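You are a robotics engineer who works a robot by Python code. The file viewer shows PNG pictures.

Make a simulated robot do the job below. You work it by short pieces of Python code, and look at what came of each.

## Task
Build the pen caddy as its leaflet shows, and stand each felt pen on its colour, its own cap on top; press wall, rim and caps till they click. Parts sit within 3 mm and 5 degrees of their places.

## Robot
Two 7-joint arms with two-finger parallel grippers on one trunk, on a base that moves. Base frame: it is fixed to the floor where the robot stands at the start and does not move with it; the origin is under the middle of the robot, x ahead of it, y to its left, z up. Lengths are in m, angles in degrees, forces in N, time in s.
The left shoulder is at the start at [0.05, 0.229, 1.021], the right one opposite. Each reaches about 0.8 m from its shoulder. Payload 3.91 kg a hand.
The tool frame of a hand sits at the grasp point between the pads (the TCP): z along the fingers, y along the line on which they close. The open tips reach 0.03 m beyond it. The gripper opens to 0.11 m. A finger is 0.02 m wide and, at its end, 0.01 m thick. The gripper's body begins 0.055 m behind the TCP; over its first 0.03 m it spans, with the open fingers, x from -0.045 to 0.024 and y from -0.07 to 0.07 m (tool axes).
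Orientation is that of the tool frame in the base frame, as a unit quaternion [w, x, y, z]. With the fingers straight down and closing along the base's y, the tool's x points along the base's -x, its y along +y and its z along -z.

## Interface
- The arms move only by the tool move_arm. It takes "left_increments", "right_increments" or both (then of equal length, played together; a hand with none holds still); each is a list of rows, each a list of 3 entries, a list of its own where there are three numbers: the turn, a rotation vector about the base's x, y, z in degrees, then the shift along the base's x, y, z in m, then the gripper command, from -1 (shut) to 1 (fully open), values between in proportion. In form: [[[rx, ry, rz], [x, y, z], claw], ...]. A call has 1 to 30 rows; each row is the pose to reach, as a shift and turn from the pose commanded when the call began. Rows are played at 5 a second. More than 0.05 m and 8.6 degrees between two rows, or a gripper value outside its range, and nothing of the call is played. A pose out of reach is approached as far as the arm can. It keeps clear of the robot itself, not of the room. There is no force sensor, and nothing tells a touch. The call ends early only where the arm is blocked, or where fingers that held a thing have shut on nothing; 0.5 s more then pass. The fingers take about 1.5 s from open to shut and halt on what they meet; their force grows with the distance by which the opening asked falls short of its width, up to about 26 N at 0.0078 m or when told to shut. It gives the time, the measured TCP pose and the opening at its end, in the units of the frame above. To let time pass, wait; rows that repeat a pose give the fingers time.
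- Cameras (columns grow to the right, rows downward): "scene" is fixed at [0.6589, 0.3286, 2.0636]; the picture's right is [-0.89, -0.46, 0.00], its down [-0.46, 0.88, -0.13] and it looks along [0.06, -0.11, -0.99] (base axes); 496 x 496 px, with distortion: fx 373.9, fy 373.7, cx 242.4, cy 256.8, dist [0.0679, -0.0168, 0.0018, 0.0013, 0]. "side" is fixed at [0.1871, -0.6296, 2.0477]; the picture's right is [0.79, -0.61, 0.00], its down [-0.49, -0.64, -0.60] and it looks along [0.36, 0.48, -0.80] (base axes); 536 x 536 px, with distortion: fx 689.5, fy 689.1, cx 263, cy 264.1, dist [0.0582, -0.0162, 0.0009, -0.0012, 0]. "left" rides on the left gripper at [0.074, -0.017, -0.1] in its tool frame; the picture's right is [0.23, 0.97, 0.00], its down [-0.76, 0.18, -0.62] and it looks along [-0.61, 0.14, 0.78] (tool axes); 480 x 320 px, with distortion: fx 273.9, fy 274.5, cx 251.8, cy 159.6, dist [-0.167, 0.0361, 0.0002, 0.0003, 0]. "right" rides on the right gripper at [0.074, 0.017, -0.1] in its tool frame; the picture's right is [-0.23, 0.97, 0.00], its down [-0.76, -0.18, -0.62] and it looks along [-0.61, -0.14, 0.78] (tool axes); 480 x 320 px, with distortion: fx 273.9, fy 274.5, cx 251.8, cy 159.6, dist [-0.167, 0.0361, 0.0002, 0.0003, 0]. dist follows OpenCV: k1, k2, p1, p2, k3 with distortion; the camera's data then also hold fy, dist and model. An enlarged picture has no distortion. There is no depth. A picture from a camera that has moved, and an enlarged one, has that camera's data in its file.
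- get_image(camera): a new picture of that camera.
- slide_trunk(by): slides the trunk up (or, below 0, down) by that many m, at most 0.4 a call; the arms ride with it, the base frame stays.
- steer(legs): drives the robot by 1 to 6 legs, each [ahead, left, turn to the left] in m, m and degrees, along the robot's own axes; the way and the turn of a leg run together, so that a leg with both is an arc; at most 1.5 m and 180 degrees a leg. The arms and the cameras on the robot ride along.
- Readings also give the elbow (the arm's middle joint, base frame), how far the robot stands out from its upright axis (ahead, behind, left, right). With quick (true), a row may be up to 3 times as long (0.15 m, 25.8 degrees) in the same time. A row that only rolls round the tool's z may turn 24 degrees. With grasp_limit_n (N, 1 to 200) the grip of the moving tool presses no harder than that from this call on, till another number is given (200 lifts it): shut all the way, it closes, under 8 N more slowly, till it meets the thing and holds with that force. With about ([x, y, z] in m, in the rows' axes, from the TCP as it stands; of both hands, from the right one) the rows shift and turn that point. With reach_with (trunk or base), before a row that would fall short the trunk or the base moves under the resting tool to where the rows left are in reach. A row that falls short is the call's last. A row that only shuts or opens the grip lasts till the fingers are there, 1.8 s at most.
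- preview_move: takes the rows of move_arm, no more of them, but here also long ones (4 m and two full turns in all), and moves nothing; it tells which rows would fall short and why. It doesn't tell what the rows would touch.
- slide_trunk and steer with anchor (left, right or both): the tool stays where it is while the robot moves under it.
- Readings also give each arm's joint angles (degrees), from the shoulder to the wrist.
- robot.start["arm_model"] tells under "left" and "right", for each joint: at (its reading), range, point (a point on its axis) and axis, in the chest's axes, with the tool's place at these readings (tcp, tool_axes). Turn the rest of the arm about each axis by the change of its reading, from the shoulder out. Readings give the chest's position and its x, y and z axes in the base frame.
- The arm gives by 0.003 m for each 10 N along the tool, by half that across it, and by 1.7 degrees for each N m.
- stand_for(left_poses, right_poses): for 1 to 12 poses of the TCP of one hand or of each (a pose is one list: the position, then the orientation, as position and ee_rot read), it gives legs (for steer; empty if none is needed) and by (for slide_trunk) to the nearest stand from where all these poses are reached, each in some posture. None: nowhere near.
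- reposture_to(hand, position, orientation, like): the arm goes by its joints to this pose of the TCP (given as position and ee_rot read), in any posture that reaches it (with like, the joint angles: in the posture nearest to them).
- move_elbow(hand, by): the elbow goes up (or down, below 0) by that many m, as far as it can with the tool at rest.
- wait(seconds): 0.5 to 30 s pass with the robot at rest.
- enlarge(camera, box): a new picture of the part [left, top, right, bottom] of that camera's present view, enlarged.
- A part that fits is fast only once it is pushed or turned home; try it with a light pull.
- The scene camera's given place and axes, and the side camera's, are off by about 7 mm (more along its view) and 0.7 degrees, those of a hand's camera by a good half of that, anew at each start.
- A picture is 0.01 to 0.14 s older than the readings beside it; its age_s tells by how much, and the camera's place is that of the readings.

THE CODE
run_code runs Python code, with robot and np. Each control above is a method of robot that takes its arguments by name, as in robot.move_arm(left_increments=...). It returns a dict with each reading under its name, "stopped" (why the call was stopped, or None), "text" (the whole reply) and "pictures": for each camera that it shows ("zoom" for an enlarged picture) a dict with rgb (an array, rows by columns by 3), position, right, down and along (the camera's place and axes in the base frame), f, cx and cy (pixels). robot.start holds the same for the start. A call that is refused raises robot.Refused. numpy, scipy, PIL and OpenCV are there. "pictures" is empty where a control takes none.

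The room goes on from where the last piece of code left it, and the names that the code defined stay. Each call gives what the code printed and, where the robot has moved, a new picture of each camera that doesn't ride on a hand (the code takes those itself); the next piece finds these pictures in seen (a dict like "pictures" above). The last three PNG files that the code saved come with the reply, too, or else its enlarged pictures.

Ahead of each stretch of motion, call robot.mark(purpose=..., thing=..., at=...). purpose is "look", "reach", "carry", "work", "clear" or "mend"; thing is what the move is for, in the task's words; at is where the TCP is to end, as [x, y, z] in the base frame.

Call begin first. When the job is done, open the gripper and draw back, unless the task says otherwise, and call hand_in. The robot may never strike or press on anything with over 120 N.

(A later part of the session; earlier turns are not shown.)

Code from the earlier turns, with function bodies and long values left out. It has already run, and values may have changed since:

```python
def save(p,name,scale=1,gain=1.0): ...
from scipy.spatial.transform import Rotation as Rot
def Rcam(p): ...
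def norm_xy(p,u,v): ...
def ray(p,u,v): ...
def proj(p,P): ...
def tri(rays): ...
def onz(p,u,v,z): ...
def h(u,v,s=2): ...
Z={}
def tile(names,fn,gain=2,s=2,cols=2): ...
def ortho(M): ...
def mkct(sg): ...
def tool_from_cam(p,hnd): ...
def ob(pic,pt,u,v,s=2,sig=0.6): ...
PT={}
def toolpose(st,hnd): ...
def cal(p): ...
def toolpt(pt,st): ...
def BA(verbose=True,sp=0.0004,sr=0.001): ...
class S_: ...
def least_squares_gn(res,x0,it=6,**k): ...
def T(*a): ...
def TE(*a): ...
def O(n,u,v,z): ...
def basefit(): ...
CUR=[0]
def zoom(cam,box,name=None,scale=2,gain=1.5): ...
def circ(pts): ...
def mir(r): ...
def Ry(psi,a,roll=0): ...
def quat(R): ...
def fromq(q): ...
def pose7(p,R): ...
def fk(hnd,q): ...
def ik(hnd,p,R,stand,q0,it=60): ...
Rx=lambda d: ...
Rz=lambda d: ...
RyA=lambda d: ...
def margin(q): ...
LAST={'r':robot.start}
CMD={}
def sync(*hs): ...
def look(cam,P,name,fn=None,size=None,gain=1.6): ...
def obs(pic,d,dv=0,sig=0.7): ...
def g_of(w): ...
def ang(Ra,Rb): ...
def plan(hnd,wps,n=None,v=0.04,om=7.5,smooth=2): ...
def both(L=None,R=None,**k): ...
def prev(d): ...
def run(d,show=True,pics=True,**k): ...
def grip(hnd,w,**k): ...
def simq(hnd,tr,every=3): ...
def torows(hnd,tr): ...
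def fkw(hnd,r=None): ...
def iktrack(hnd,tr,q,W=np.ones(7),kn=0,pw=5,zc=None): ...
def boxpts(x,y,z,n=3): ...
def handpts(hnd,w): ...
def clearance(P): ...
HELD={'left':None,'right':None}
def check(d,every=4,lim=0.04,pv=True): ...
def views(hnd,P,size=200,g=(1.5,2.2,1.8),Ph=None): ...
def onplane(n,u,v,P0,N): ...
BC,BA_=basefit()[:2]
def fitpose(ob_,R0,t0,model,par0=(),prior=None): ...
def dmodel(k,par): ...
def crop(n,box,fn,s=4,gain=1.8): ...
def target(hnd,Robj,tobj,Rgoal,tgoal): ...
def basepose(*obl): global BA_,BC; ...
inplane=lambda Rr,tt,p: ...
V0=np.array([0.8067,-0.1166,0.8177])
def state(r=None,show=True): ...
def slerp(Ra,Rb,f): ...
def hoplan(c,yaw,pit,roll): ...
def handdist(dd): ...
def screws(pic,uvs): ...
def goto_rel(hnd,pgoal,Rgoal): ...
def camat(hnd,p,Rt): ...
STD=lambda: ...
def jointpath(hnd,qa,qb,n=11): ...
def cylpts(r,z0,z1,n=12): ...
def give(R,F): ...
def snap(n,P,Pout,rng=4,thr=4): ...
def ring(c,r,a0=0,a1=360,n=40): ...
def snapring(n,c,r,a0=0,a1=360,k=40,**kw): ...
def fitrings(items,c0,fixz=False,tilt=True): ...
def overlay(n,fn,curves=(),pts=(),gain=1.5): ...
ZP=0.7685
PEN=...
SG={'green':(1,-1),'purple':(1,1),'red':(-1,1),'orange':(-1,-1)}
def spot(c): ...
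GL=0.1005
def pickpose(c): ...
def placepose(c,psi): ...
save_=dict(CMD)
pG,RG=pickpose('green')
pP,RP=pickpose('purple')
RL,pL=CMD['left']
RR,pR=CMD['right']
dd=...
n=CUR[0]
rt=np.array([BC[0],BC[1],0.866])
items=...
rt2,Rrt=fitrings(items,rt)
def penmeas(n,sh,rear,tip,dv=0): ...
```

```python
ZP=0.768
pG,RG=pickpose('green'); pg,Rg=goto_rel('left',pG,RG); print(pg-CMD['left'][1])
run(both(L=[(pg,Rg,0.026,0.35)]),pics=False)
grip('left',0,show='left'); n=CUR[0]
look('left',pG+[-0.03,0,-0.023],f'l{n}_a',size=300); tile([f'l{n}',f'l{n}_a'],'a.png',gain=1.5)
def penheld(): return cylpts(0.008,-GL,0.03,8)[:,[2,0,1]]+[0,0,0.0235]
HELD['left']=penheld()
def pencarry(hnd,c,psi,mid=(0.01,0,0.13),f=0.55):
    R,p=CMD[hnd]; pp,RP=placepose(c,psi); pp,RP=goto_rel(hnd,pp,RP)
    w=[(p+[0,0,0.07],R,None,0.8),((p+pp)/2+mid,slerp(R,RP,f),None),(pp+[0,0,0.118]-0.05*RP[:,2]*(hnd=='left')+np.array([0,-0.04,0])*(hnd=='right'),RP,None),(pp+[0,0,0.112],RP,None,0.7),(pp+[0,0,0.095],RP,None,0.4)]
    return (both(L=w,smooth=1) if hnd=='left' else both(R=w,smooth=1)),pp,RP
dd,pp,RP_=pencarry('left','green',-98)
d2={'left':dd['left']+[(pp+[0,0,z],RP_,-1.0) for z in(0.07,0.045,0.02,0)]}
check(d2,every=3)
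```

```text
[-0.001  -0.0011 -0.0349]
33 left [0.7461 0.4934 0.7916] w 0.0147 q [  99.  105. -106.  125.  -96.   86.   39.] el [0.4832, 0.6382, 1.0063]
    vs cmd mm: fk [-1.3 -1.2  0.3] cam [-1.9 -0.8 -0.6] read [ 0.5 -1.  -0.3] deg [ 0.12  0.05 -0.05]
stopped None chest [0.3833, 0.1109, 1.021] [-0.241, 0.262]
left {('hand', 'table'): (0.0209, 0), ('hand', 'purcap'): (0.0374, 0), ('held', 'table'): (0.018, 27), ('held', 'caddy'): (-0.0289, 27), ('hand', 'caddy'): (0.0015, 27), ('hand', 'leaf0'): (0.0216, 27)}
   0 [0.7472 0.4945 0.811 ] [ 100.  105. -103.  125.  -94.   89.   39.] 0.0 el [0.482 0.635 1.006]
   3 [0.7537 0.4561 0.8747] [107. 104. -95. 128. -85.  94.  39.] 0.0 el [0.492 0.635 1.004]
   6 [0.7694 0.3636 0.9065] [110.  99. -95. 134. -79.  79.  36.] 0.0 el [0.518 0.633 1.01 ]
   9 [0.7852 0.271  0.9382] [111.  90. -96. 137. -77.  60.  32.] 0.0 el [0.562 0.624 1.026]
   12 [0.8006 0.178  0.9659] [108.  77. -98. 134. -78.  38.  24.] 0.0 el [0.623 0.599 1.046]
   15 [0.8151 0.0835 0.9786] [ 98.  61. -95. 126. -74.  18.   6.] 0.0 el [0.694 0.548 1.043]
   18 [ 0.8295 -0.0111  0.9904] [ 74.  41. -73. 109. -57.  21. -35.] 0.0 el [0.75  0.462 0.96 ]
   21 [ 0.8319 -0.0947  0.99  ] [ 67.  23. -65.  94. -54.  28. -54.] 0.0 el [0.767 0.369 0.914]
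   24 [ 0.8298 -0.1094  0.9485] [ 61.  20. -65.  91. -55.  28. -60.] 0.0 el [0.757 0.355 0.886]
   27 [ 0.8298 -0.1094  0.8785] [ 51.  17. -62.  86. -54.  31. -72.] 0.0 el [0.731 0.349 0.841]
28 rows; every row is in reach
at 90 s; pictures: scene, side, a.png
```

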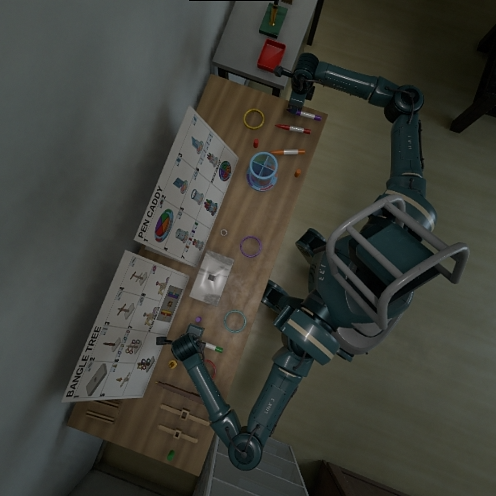

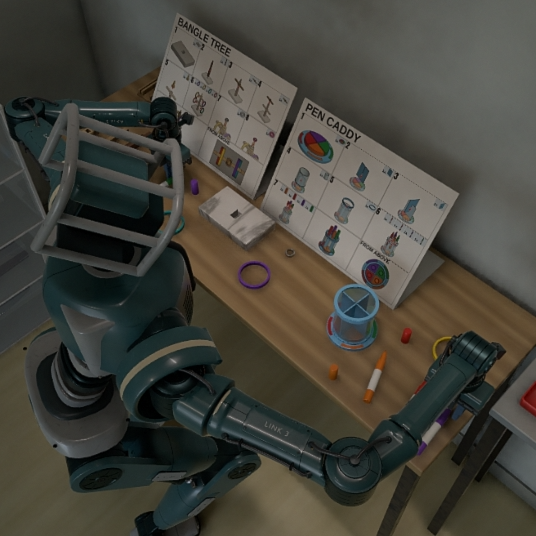

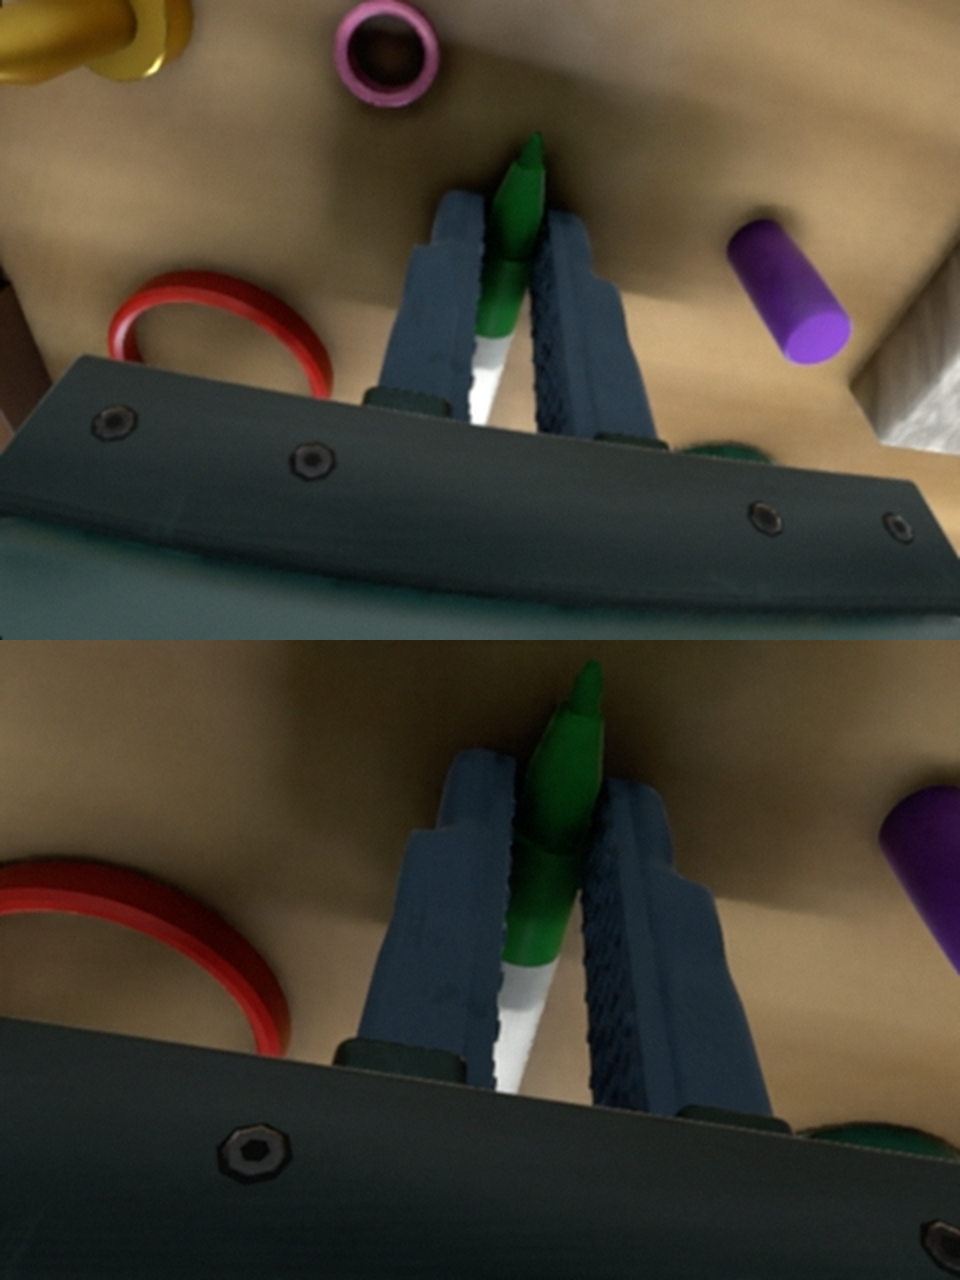

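```python
for psi in(-80,-84,-88,-92):
    dd,pp,RP_=pencarry('left','green',psi); tr=dd['left']+[(pp+[0,0,z],RP_,-1.0) for z in np.linspace(0.085,0,10)]
    o=iktrack('left',tr,LAST['r']['left_joint angles'])
    print(psi)
    for i in(-16,-11,-6,-1): print('  ',tr[i][0],np.round(o[i][0]),round(o[i][1],3),np.round(o[i][2][3],3))
```

```text
-80
   [ 0.8097 -0.0032  0.9894] [  85.   45.  -86.  126. -155.   21.   70.] 0.0 [0.749 0.478 1.004]
   [ 0.8226 -0.1096  0.9735] [  74.   25.  -81.  106. -164.   12.   61.] 0.002 [0.776 0.377 0.946]
   [ 0.8226 -0.1096  0.9257] [  65.   24.  -78.  104. -164.   10.   52.] 0.002 [0.761 0.376 0.901]
   [ 0.8226 -0.1096  0.8785] [  57.   23.  -77.  100. -164.    6.   44.] 0.001 [0.743 0.374 0.866]
-84
   [ 0.8144 -0.0086  0.9901] [  86.   45.  -87.  122. -146.   14.   60.] 0.0 [0.75  0.476 1.004]
   [ 0.8242 -0.1093  0.9735] [  77.   25.  -84.  103. -155.    6.   54.] 0.0 [0.778 0.379 0.96 ]
   [ 0.8242 -0.1093  0.9257] [  69.   25.  -83.  101. -159.    3.   51.] 0.0 [0.768 0.378 0.921]
   [ 0.8242 -0.1093  0.8785] [  62.   24.  -82.   98. -163.   -0.   47.] 0.0 [0.755 0.376 0.888]
-88
   [ 0.8185 -0.0071  0.99  ] [  90.   45.  -91.  119. -130.    7.   46.] 0.0 [0.749 0.477 1.02 ]
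   [ 0.8258 -0.1092  0.9735] [  83.   26.  -90.  100. -136.   -2.   39.] 0.0 [0.783 0.379 0.985]
   [ 0.8258 -0.1092  0.9257] [  76.   25.  -90.   98. -139.   -5.   35.] 0.0 [0.777 0.377 0.95 ]
   [ 0.8258 -0.1092  0.8785] [  70.   24.  -90.   95. -142.   -8.   32.] 0.0 [0.769 0.374 0.921]
-92
   [ 0.8225 -0.0059  0.9898] [ 111.   41. -116.  116.  -99.  -12.   24.] 0.001 [0.745 0.463 1.101]
   [ 0.8274 -0.1092  0.9735] [ 102.   22. -114.   97. -105.  -22.   22.] 0.0 [0.783 0.359 1.074]
   [ 0.8274 -0.1092  0.9257] [  96.   21. -115.   95. -105.  -24.   18.] 0.0 [0.787 0.354 1.042]
   [ 0.8274 -0.1092  0.8785] [  90.   19. -117.   91. -107.  -28.   15.] 0.0 [0.789 0.346 1.013]
at 90 s; pictures: none, as the robot has not moved
```

```python
dd,pp,RP_=pencarry('left','green',-89)
robot.mark(purpose='carry',thing='green pen',at=[float(v) for v in pp])
run(dd,show='left'); n=CUR[0]
P=spot('green')+[0,0,0.14]
look('scene',P,f'sc{n}_a','b.png',gain=2.0); look('side',P,f'si{n}_a','c.png',gain=1.8); tile(['l33',f'l{n}'],'a.png',gain=1.5)
o=iktrack('left',[(pp+[0,0,z],RP_,-1.0) for z in np.linspace(0.085,0,10)],LAST['r']['left_joint angles']); print(np.round(o[-1][0]),o[-1][2][3])
```

```text
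34 left [ 0.8255 -0.1086  0.9745] w 0.0147 q [  86.   26.  -94.  100. -125.   -5.   31.] el [0.7847, 0.3806, 0.9991]
    vs cmd mm: fk [-1.   0.6  0.9] cam [-0.5  0.6  0.8] read [-0.4  0.6  1.4] deg [0.29 0.09 0.01]
stopped None chest [0.3833, 0.1109, 1.0209] [-0.241, 0.262]
[  74.   24.  -96.   94. -130.  -12.   24.] [0.7749 0.3711 0.9397]
at 95 s; pictures: scene, side, b.png, c.png, a.png
```

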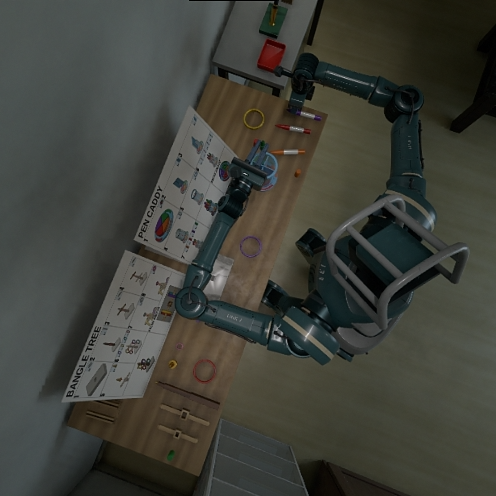

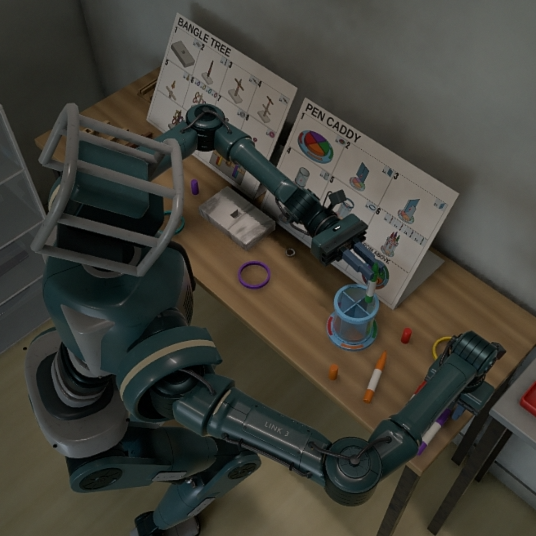

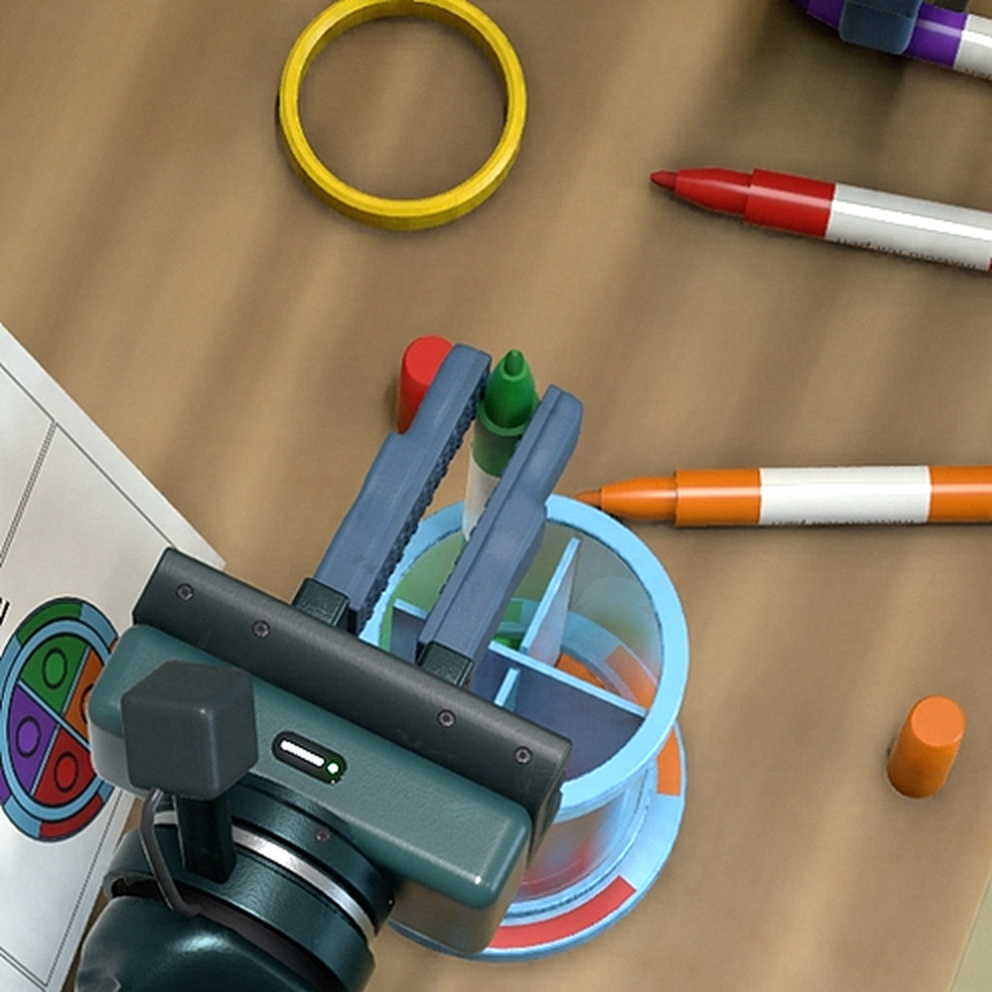

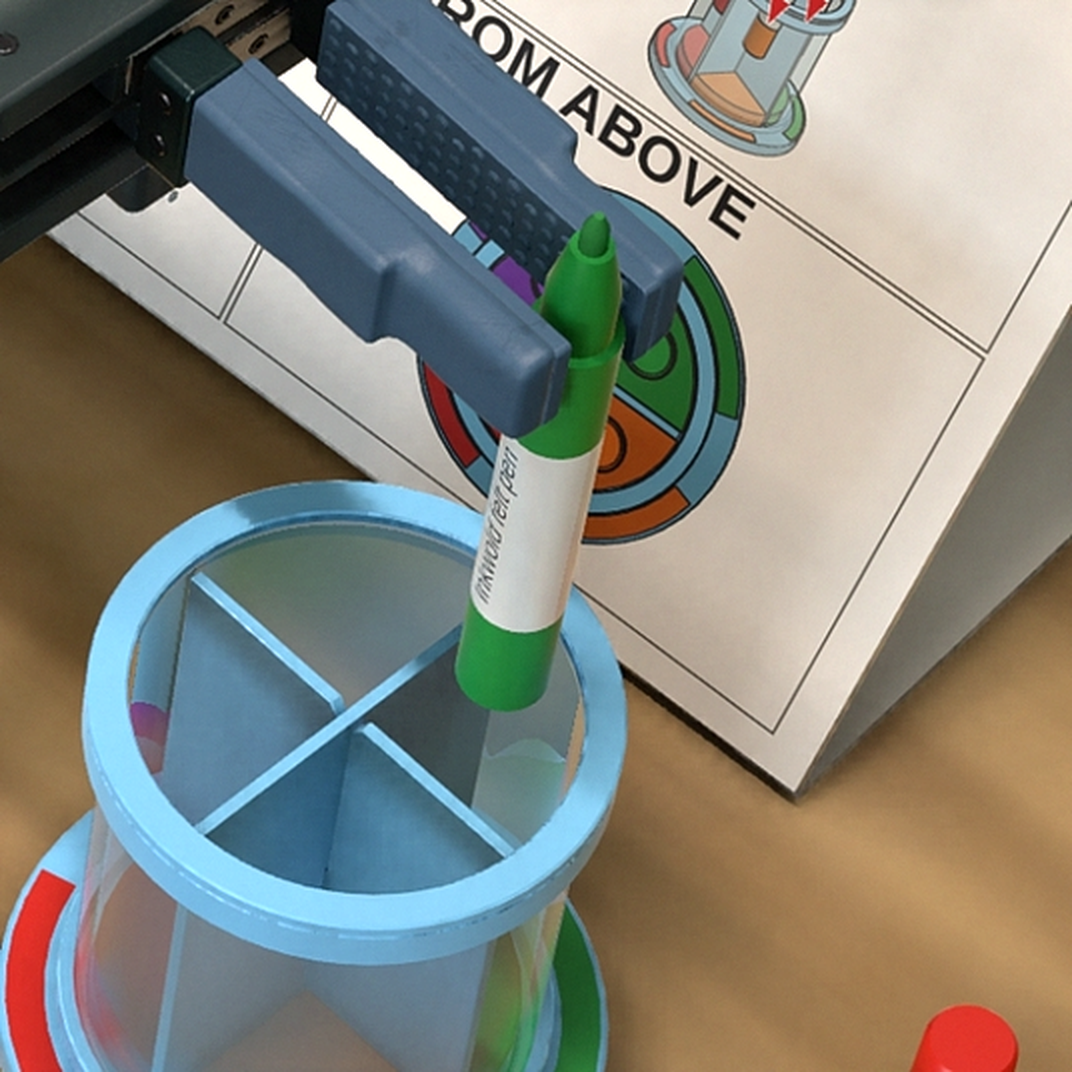

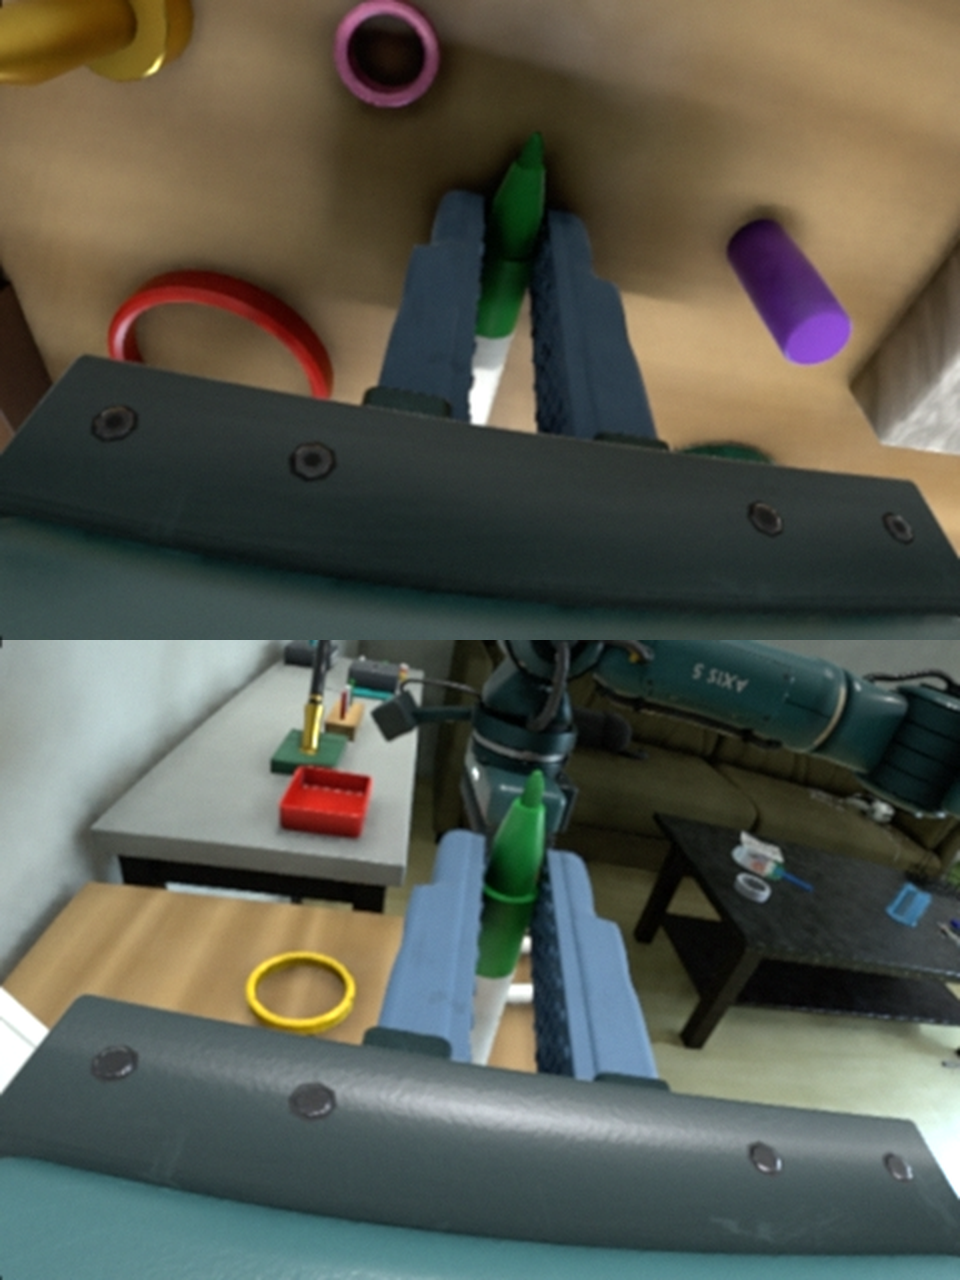

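```python
PL=0.130
def sil(n,b,ax,r,s0,s1,k=12,sides=(1,-1),**kw):
    o=cal(Z[n])['position']; out=[]
    for sg in sides:
        A=b+np.outer(np.linspace(s0,s1,k),ax); e=np.cross(A-o,ax); e/=np.linalg.norm(e,axis=1)[:,None]
        out+=snap(n,A+sg*r*e,A+sg*(r+0.001)*e,**kw)
    return out
def fitpen(b0,tips,sils=(),rings=(),L=None,plane=None,fixz=False,r=0.008,ax0=None):
    L=L or PL-0.0005
    tr=[ray(cal(Z[n]),*h(u,v)) for n,u,v in tips]; sr=[ray(cal(Z[n]),*h(*uv)) for n,uvs in sils for uv in uvs]; rr=[(s,ray(cal(Z[n]),*h(*uv))) for n,s,uvs in rings for uv in uvs]
    def res(x):
        ax=Rot.from_rotvec([x[3],x[4],0]).apply([0,0,1]); b=b0+x[:3]; o_=[]
        for o,d in tr: o_+=list(np.cross(b+L*ax-o,d)/0.0002)
        for o,d in sr: e=np.cross(d,ax); o_.append((abs((b-o)@e)/np.linalg.norm(e)-r)/0.0003)
        for s,(o,d) in rr: c=b+s*ax; o_.append((np.linalg.norm(o+d*((c-o)@ax)/(d@ax)-c)-r)/0.0003)
        if plane is not None: o_.append(ax@plane/0.005)
        if fixz: o_.append(x[2]/0.0002)
        return np.array(o_)
    s=least_squares_gn(res,np.zeros(5)); rs=res(s.x); sd=np.sqrt(np.diag(np.linalg.inv(s.jac.T@s.jac)))
    b=b0+s.x[:3]; Rp=Rot.from_rotvec([s.x[3],s.x[4],0]).as_matrix()
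    print('bottom',b,'tip',b+L*Rp[:,2],'tilt',np.degrees(s.x[3:]).round(2),'sd',np.degrees(sd[3:]).round(2),'med res',np.median(np.abs(rs)).round(2),'tip res',np.abs(rs[:3*len(tr)]).max().round(1) if tr else '')
    return b,Rp
screws('sc34_a',[(185,591),(261,628),(447,718),(523,755)])
R,t,w=toolpose(34,'left'); b0=t+R@[-GL,0,0.0235]; ax=R[:,0]; print(b0,spot('green'))
s1=sil('si34_a',b0,ax,0.008,0.003,0.072); r1=snapring('si34_a',b0,0.008,150,290,k=12)
b,Rp=fitpen(b0,[('si34_a',597,214),('sc34_a',515,352),('l34',537,132)],[('si34_a',s1)],[('si34_a',0,r1)],plane=R[:,1])
overlay('si34_a','a.png',[ring(b,0.008)],s1+r1)
```

```text
('left', 'bf', 1, -1) [ 0.1 -1.2]; ('left', 'bn', 1, -1) [ 0.1 -0.7]; ('left', 'bn', 1, 1) [ 0.  -0.4]; ('left', 'bf', 1, 1) [-0.3 -0.4]; 
[ 0.8256 -0.1316  0.8739] [ 0.8256 -0.1333  0.778 ]
bottom [ 0.8257 -0.1321  0.8757] tip [ 0.8261 -0.1323  1.0052] tilt [0.11 0.21] sd [0.09 0.08] med res 0.21 tip res 0.9
at 95 s; pictures: a.png
```

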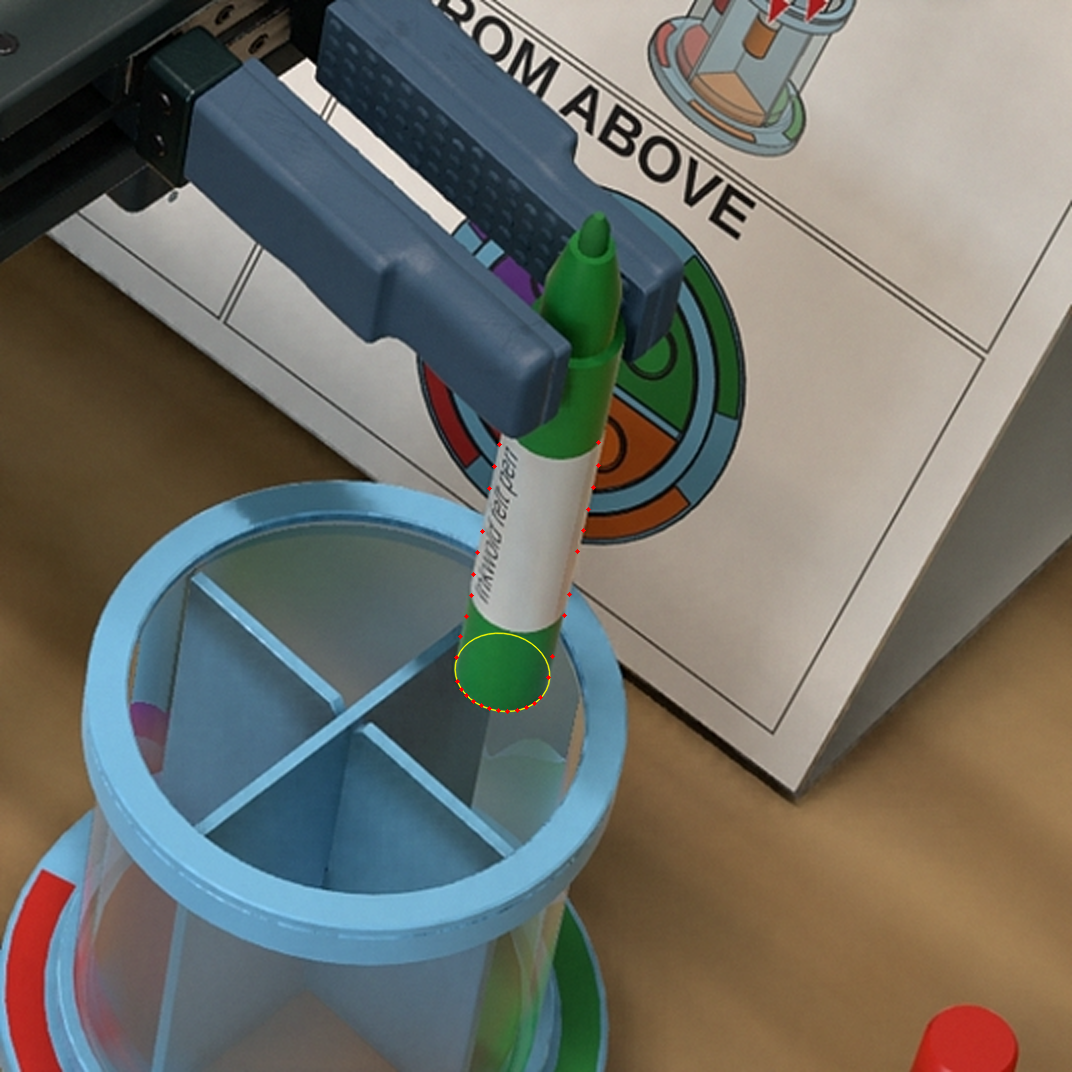

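```python
pg,Rg=target('left',Rp,b,np.eye(3),spot('green')+[0,0,0.0025])
run(both(L=[(pg,Rg,None,0.4)]),show='left'); n=CUR[0]
P=spot('green')+[0,0,0.08]
look('scene',P,f'sc{n}_a','b.png',gain=2.0); look('side',P,f'si{n}_a','c.png',gain=1.8); tile([f'l{n}'],'a.png',gain=1.5)
```

```text
35 left [ 0.8246 -0.1111  0.8783] w 0.0147 q [  73.   24.  -94.   94. -134.  -11.   27.] el [0.7731, 0.3733, 0.9322]
    vs cmd mm: fk [-1.1 -0.8  0.4] cam [-2.2 -1.   0.5] read [-0.6 -0.7 -1.7] deg [-0.03  0.02 -0.02]
stopped None chest [0.3833, 0.1109, 1.0204] [-0.241, 0.262]
at 96 s; pictures: scene, side, b.png, c.png, a.png
```

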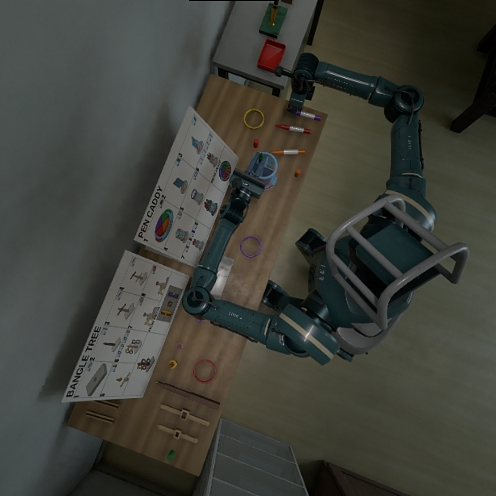

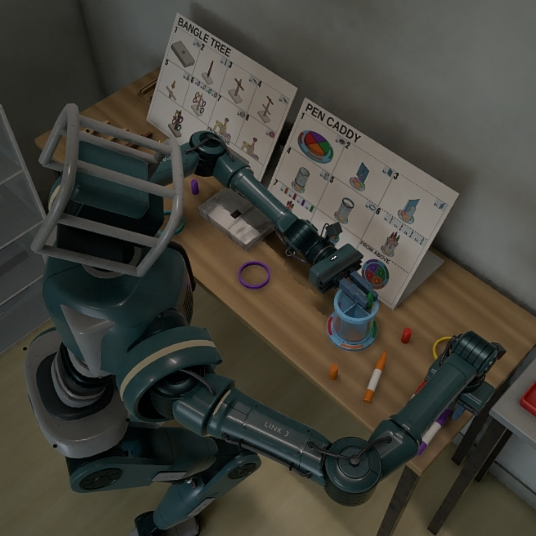

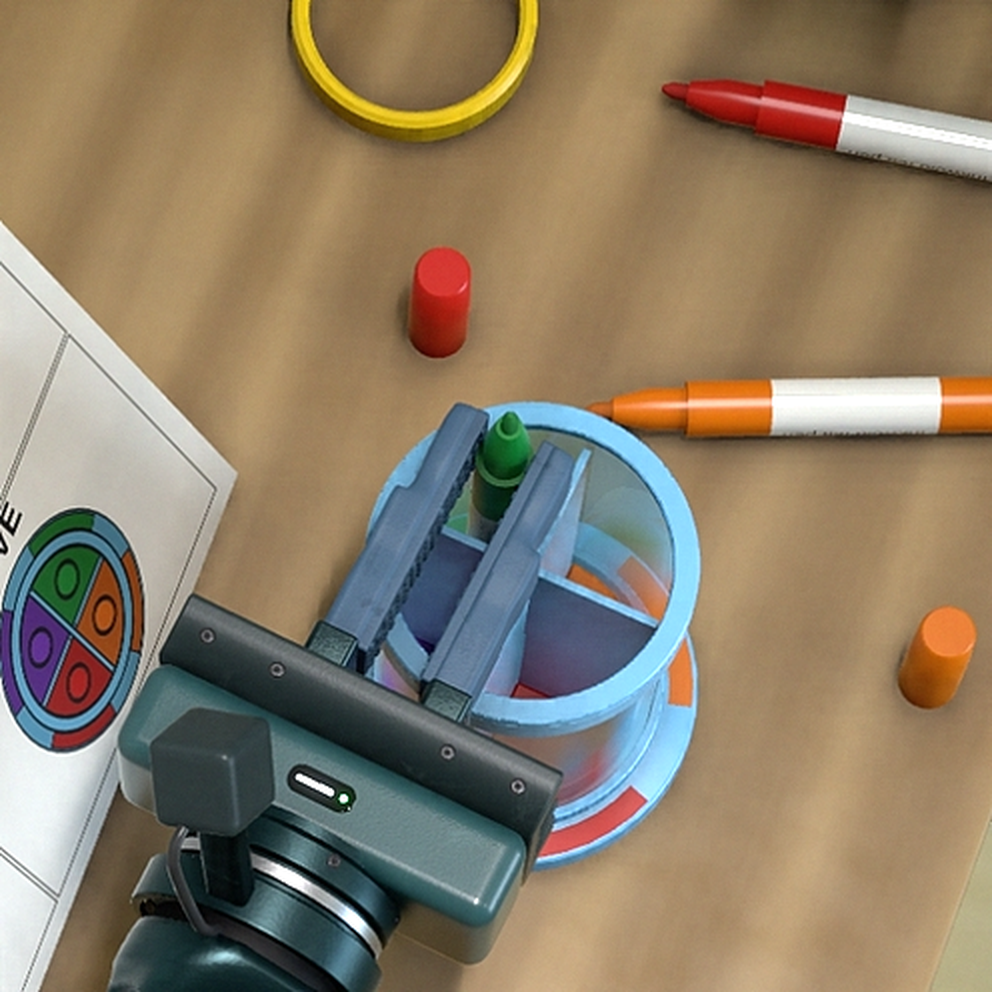

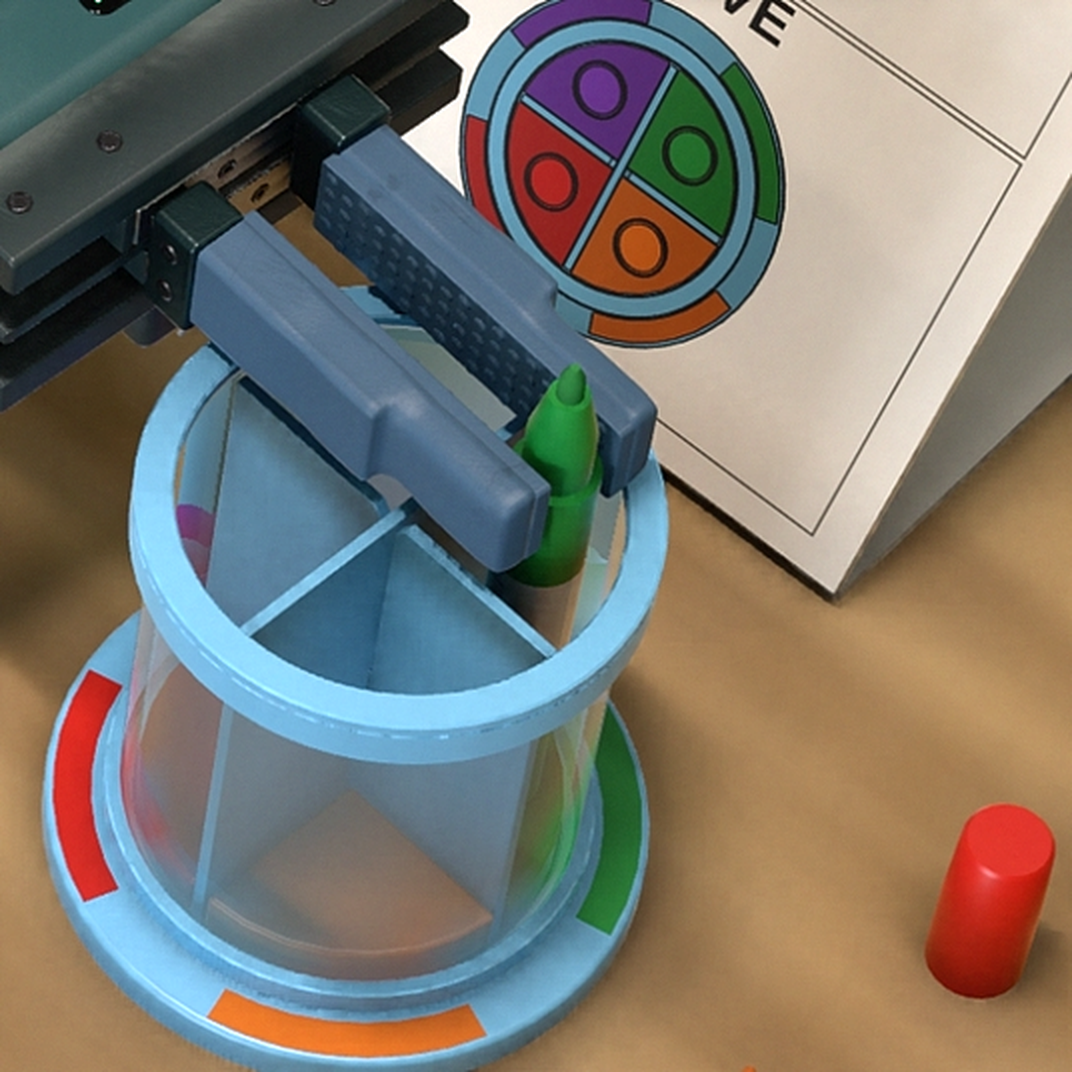

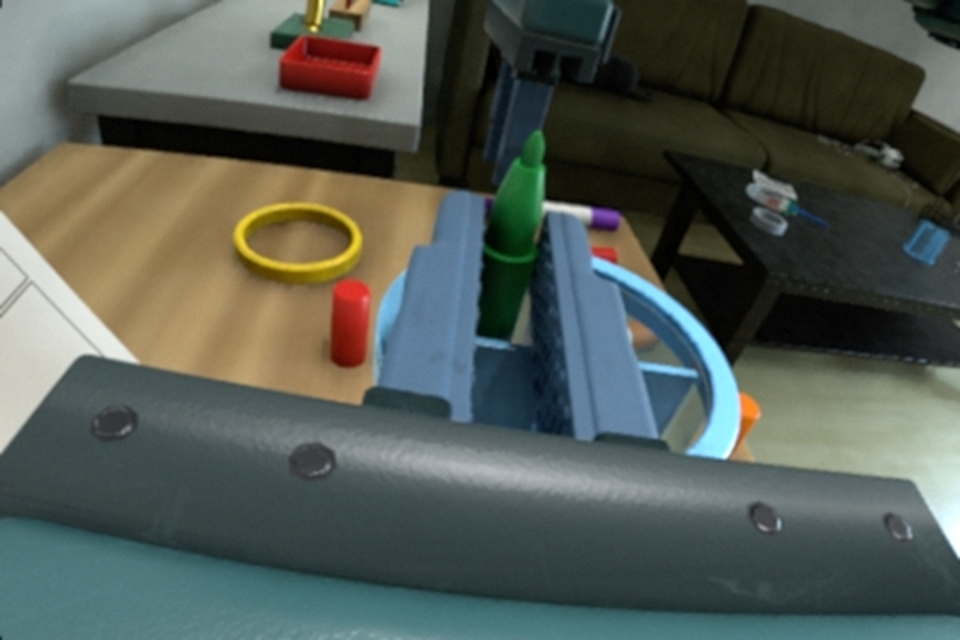

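```python
tip,e=TE(('si35_a',574,366),('sc35_a',511,414),('l35',537,132)); print(tip,e,tip-spot('green'))
R,p=CMD['left']; dxy=np.clip((spot('green')-tip)[:2],-0.002,0.002)
run({'left':[(p+[dxy[0],dxy[1],-0.0003],R,-1.0),(p+[dxy[0],dxy[1],-0.0013],R,-1.0)]},show='left')
robot.mark(purpose='clear',thing='green pen',at=[0.825,-0.05,0.9])
grip('left',0.026,show='left'); n=CUR[0]
look('scene',P,f'sc{n}_a','b.png',gain=2.0); look('side',P,f'si{n}_a','c.png',gain=1.8); tile([f'l{n-1}',f'l{n}'],'a.png',gain=1.5)
```

```text
[ 0.8256 -0.1339  0.9099] [0.4 0.5 0.5] [ 0.     -0.0006  0.1319]
36 left [ 0.8254 -0.1102  0.8778] w 0.0147 q [  73.   24.  -94.   94. -134.  -11.   27.] el [0.7731, 0.3733, 0.9322]
    vs cmd mm: fk [-0.1 -0.6  0.9] cam [-0.9  0.1  1.3] read [-0.7 -1.1  0.1] deg [-0.    0.05  0.03]
stopped None chest [0.3833, 0.1109, 1.0204] [-0.241, 0.262]
37 left [ 0.8249 -0.1102  0.8778] w 0.0258 q [  73.   24.  -94.   94. -134.  -11.   27.] el [0.776, 0.37, 0.9369]
    vs cmd mm: fk [-0.9 -0.6  1. ] cam [-1.1  0.2  1.2] read [-0.8 -1.   0. ] deg [ 0.14  0.11 -0.09]
stopped None chest [0.3833, 0.1109, 1.0204] [-0.241, 0.262]
at 98 s; pictures: scene, side, b.png, c.png, a.png
```

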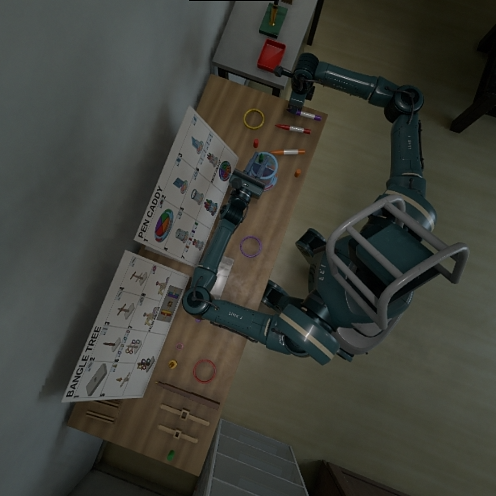

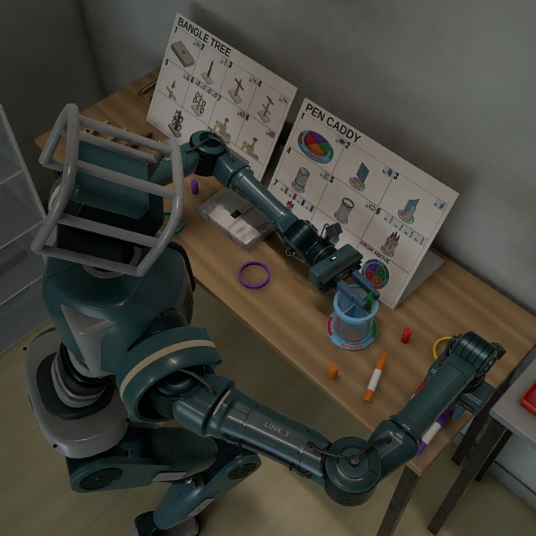

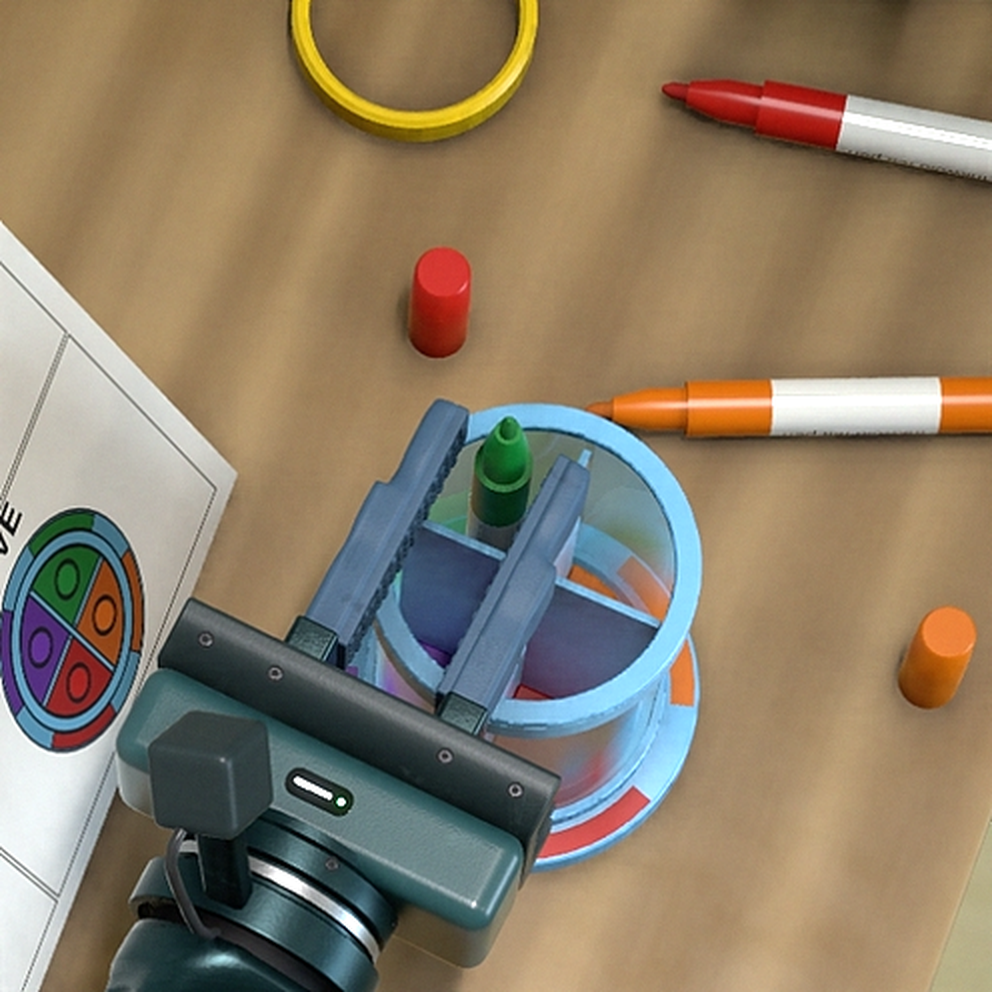

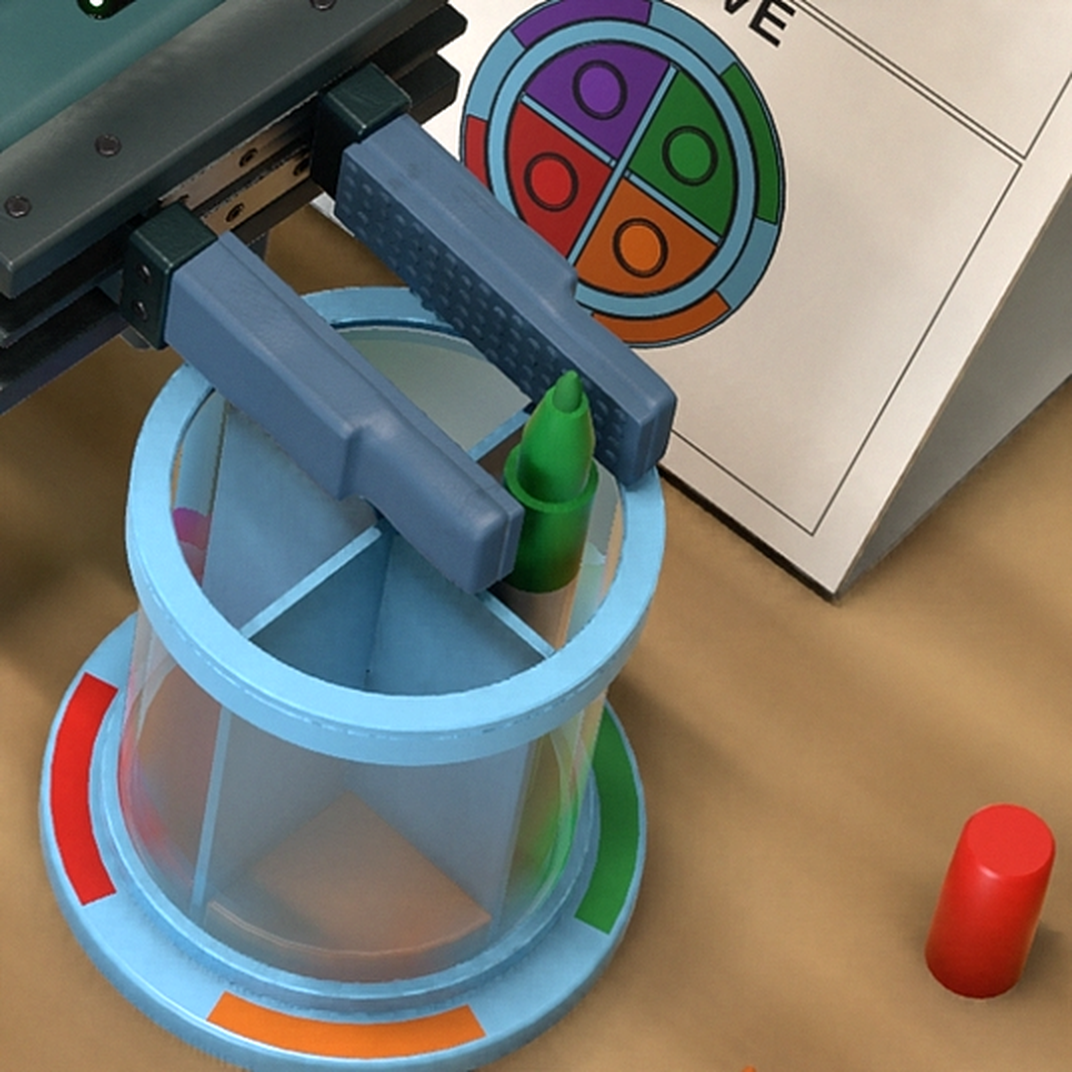

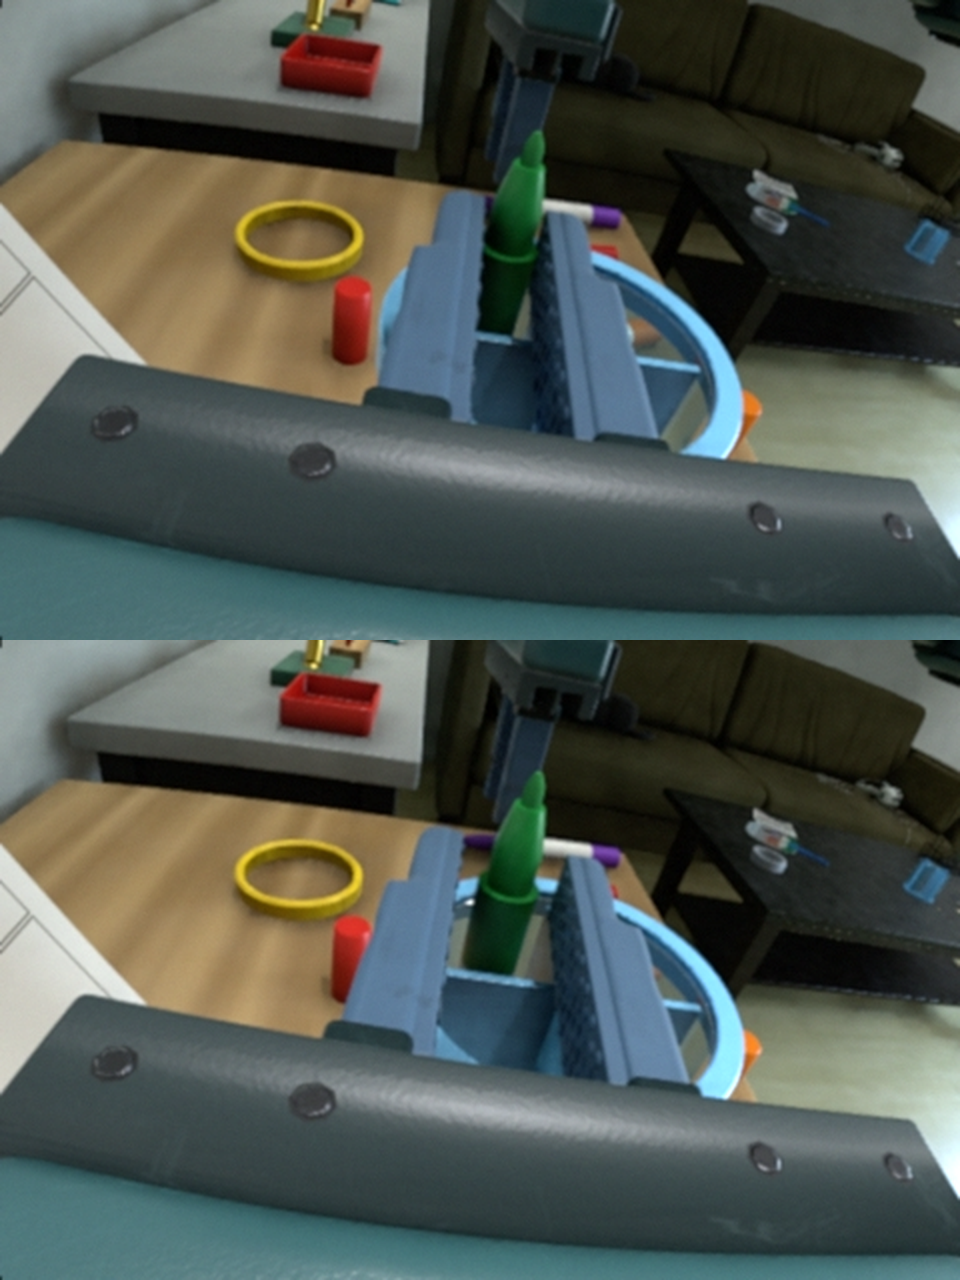

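```python
P=np.array([0.815,-0.125,0.86])
look('scene',P,'sc_a'); look('side',P,'si_a')
tile(['sc_a'],'/tmp/a.png',gain=1.6); tile(['si_a'],'/tmp/b.png',gain=1.6); tile(['l37','r37'],'/tmp/c.png',gain=1.6)
```

```text
at 98 s; pictures: a.png, b.png, c.png
```

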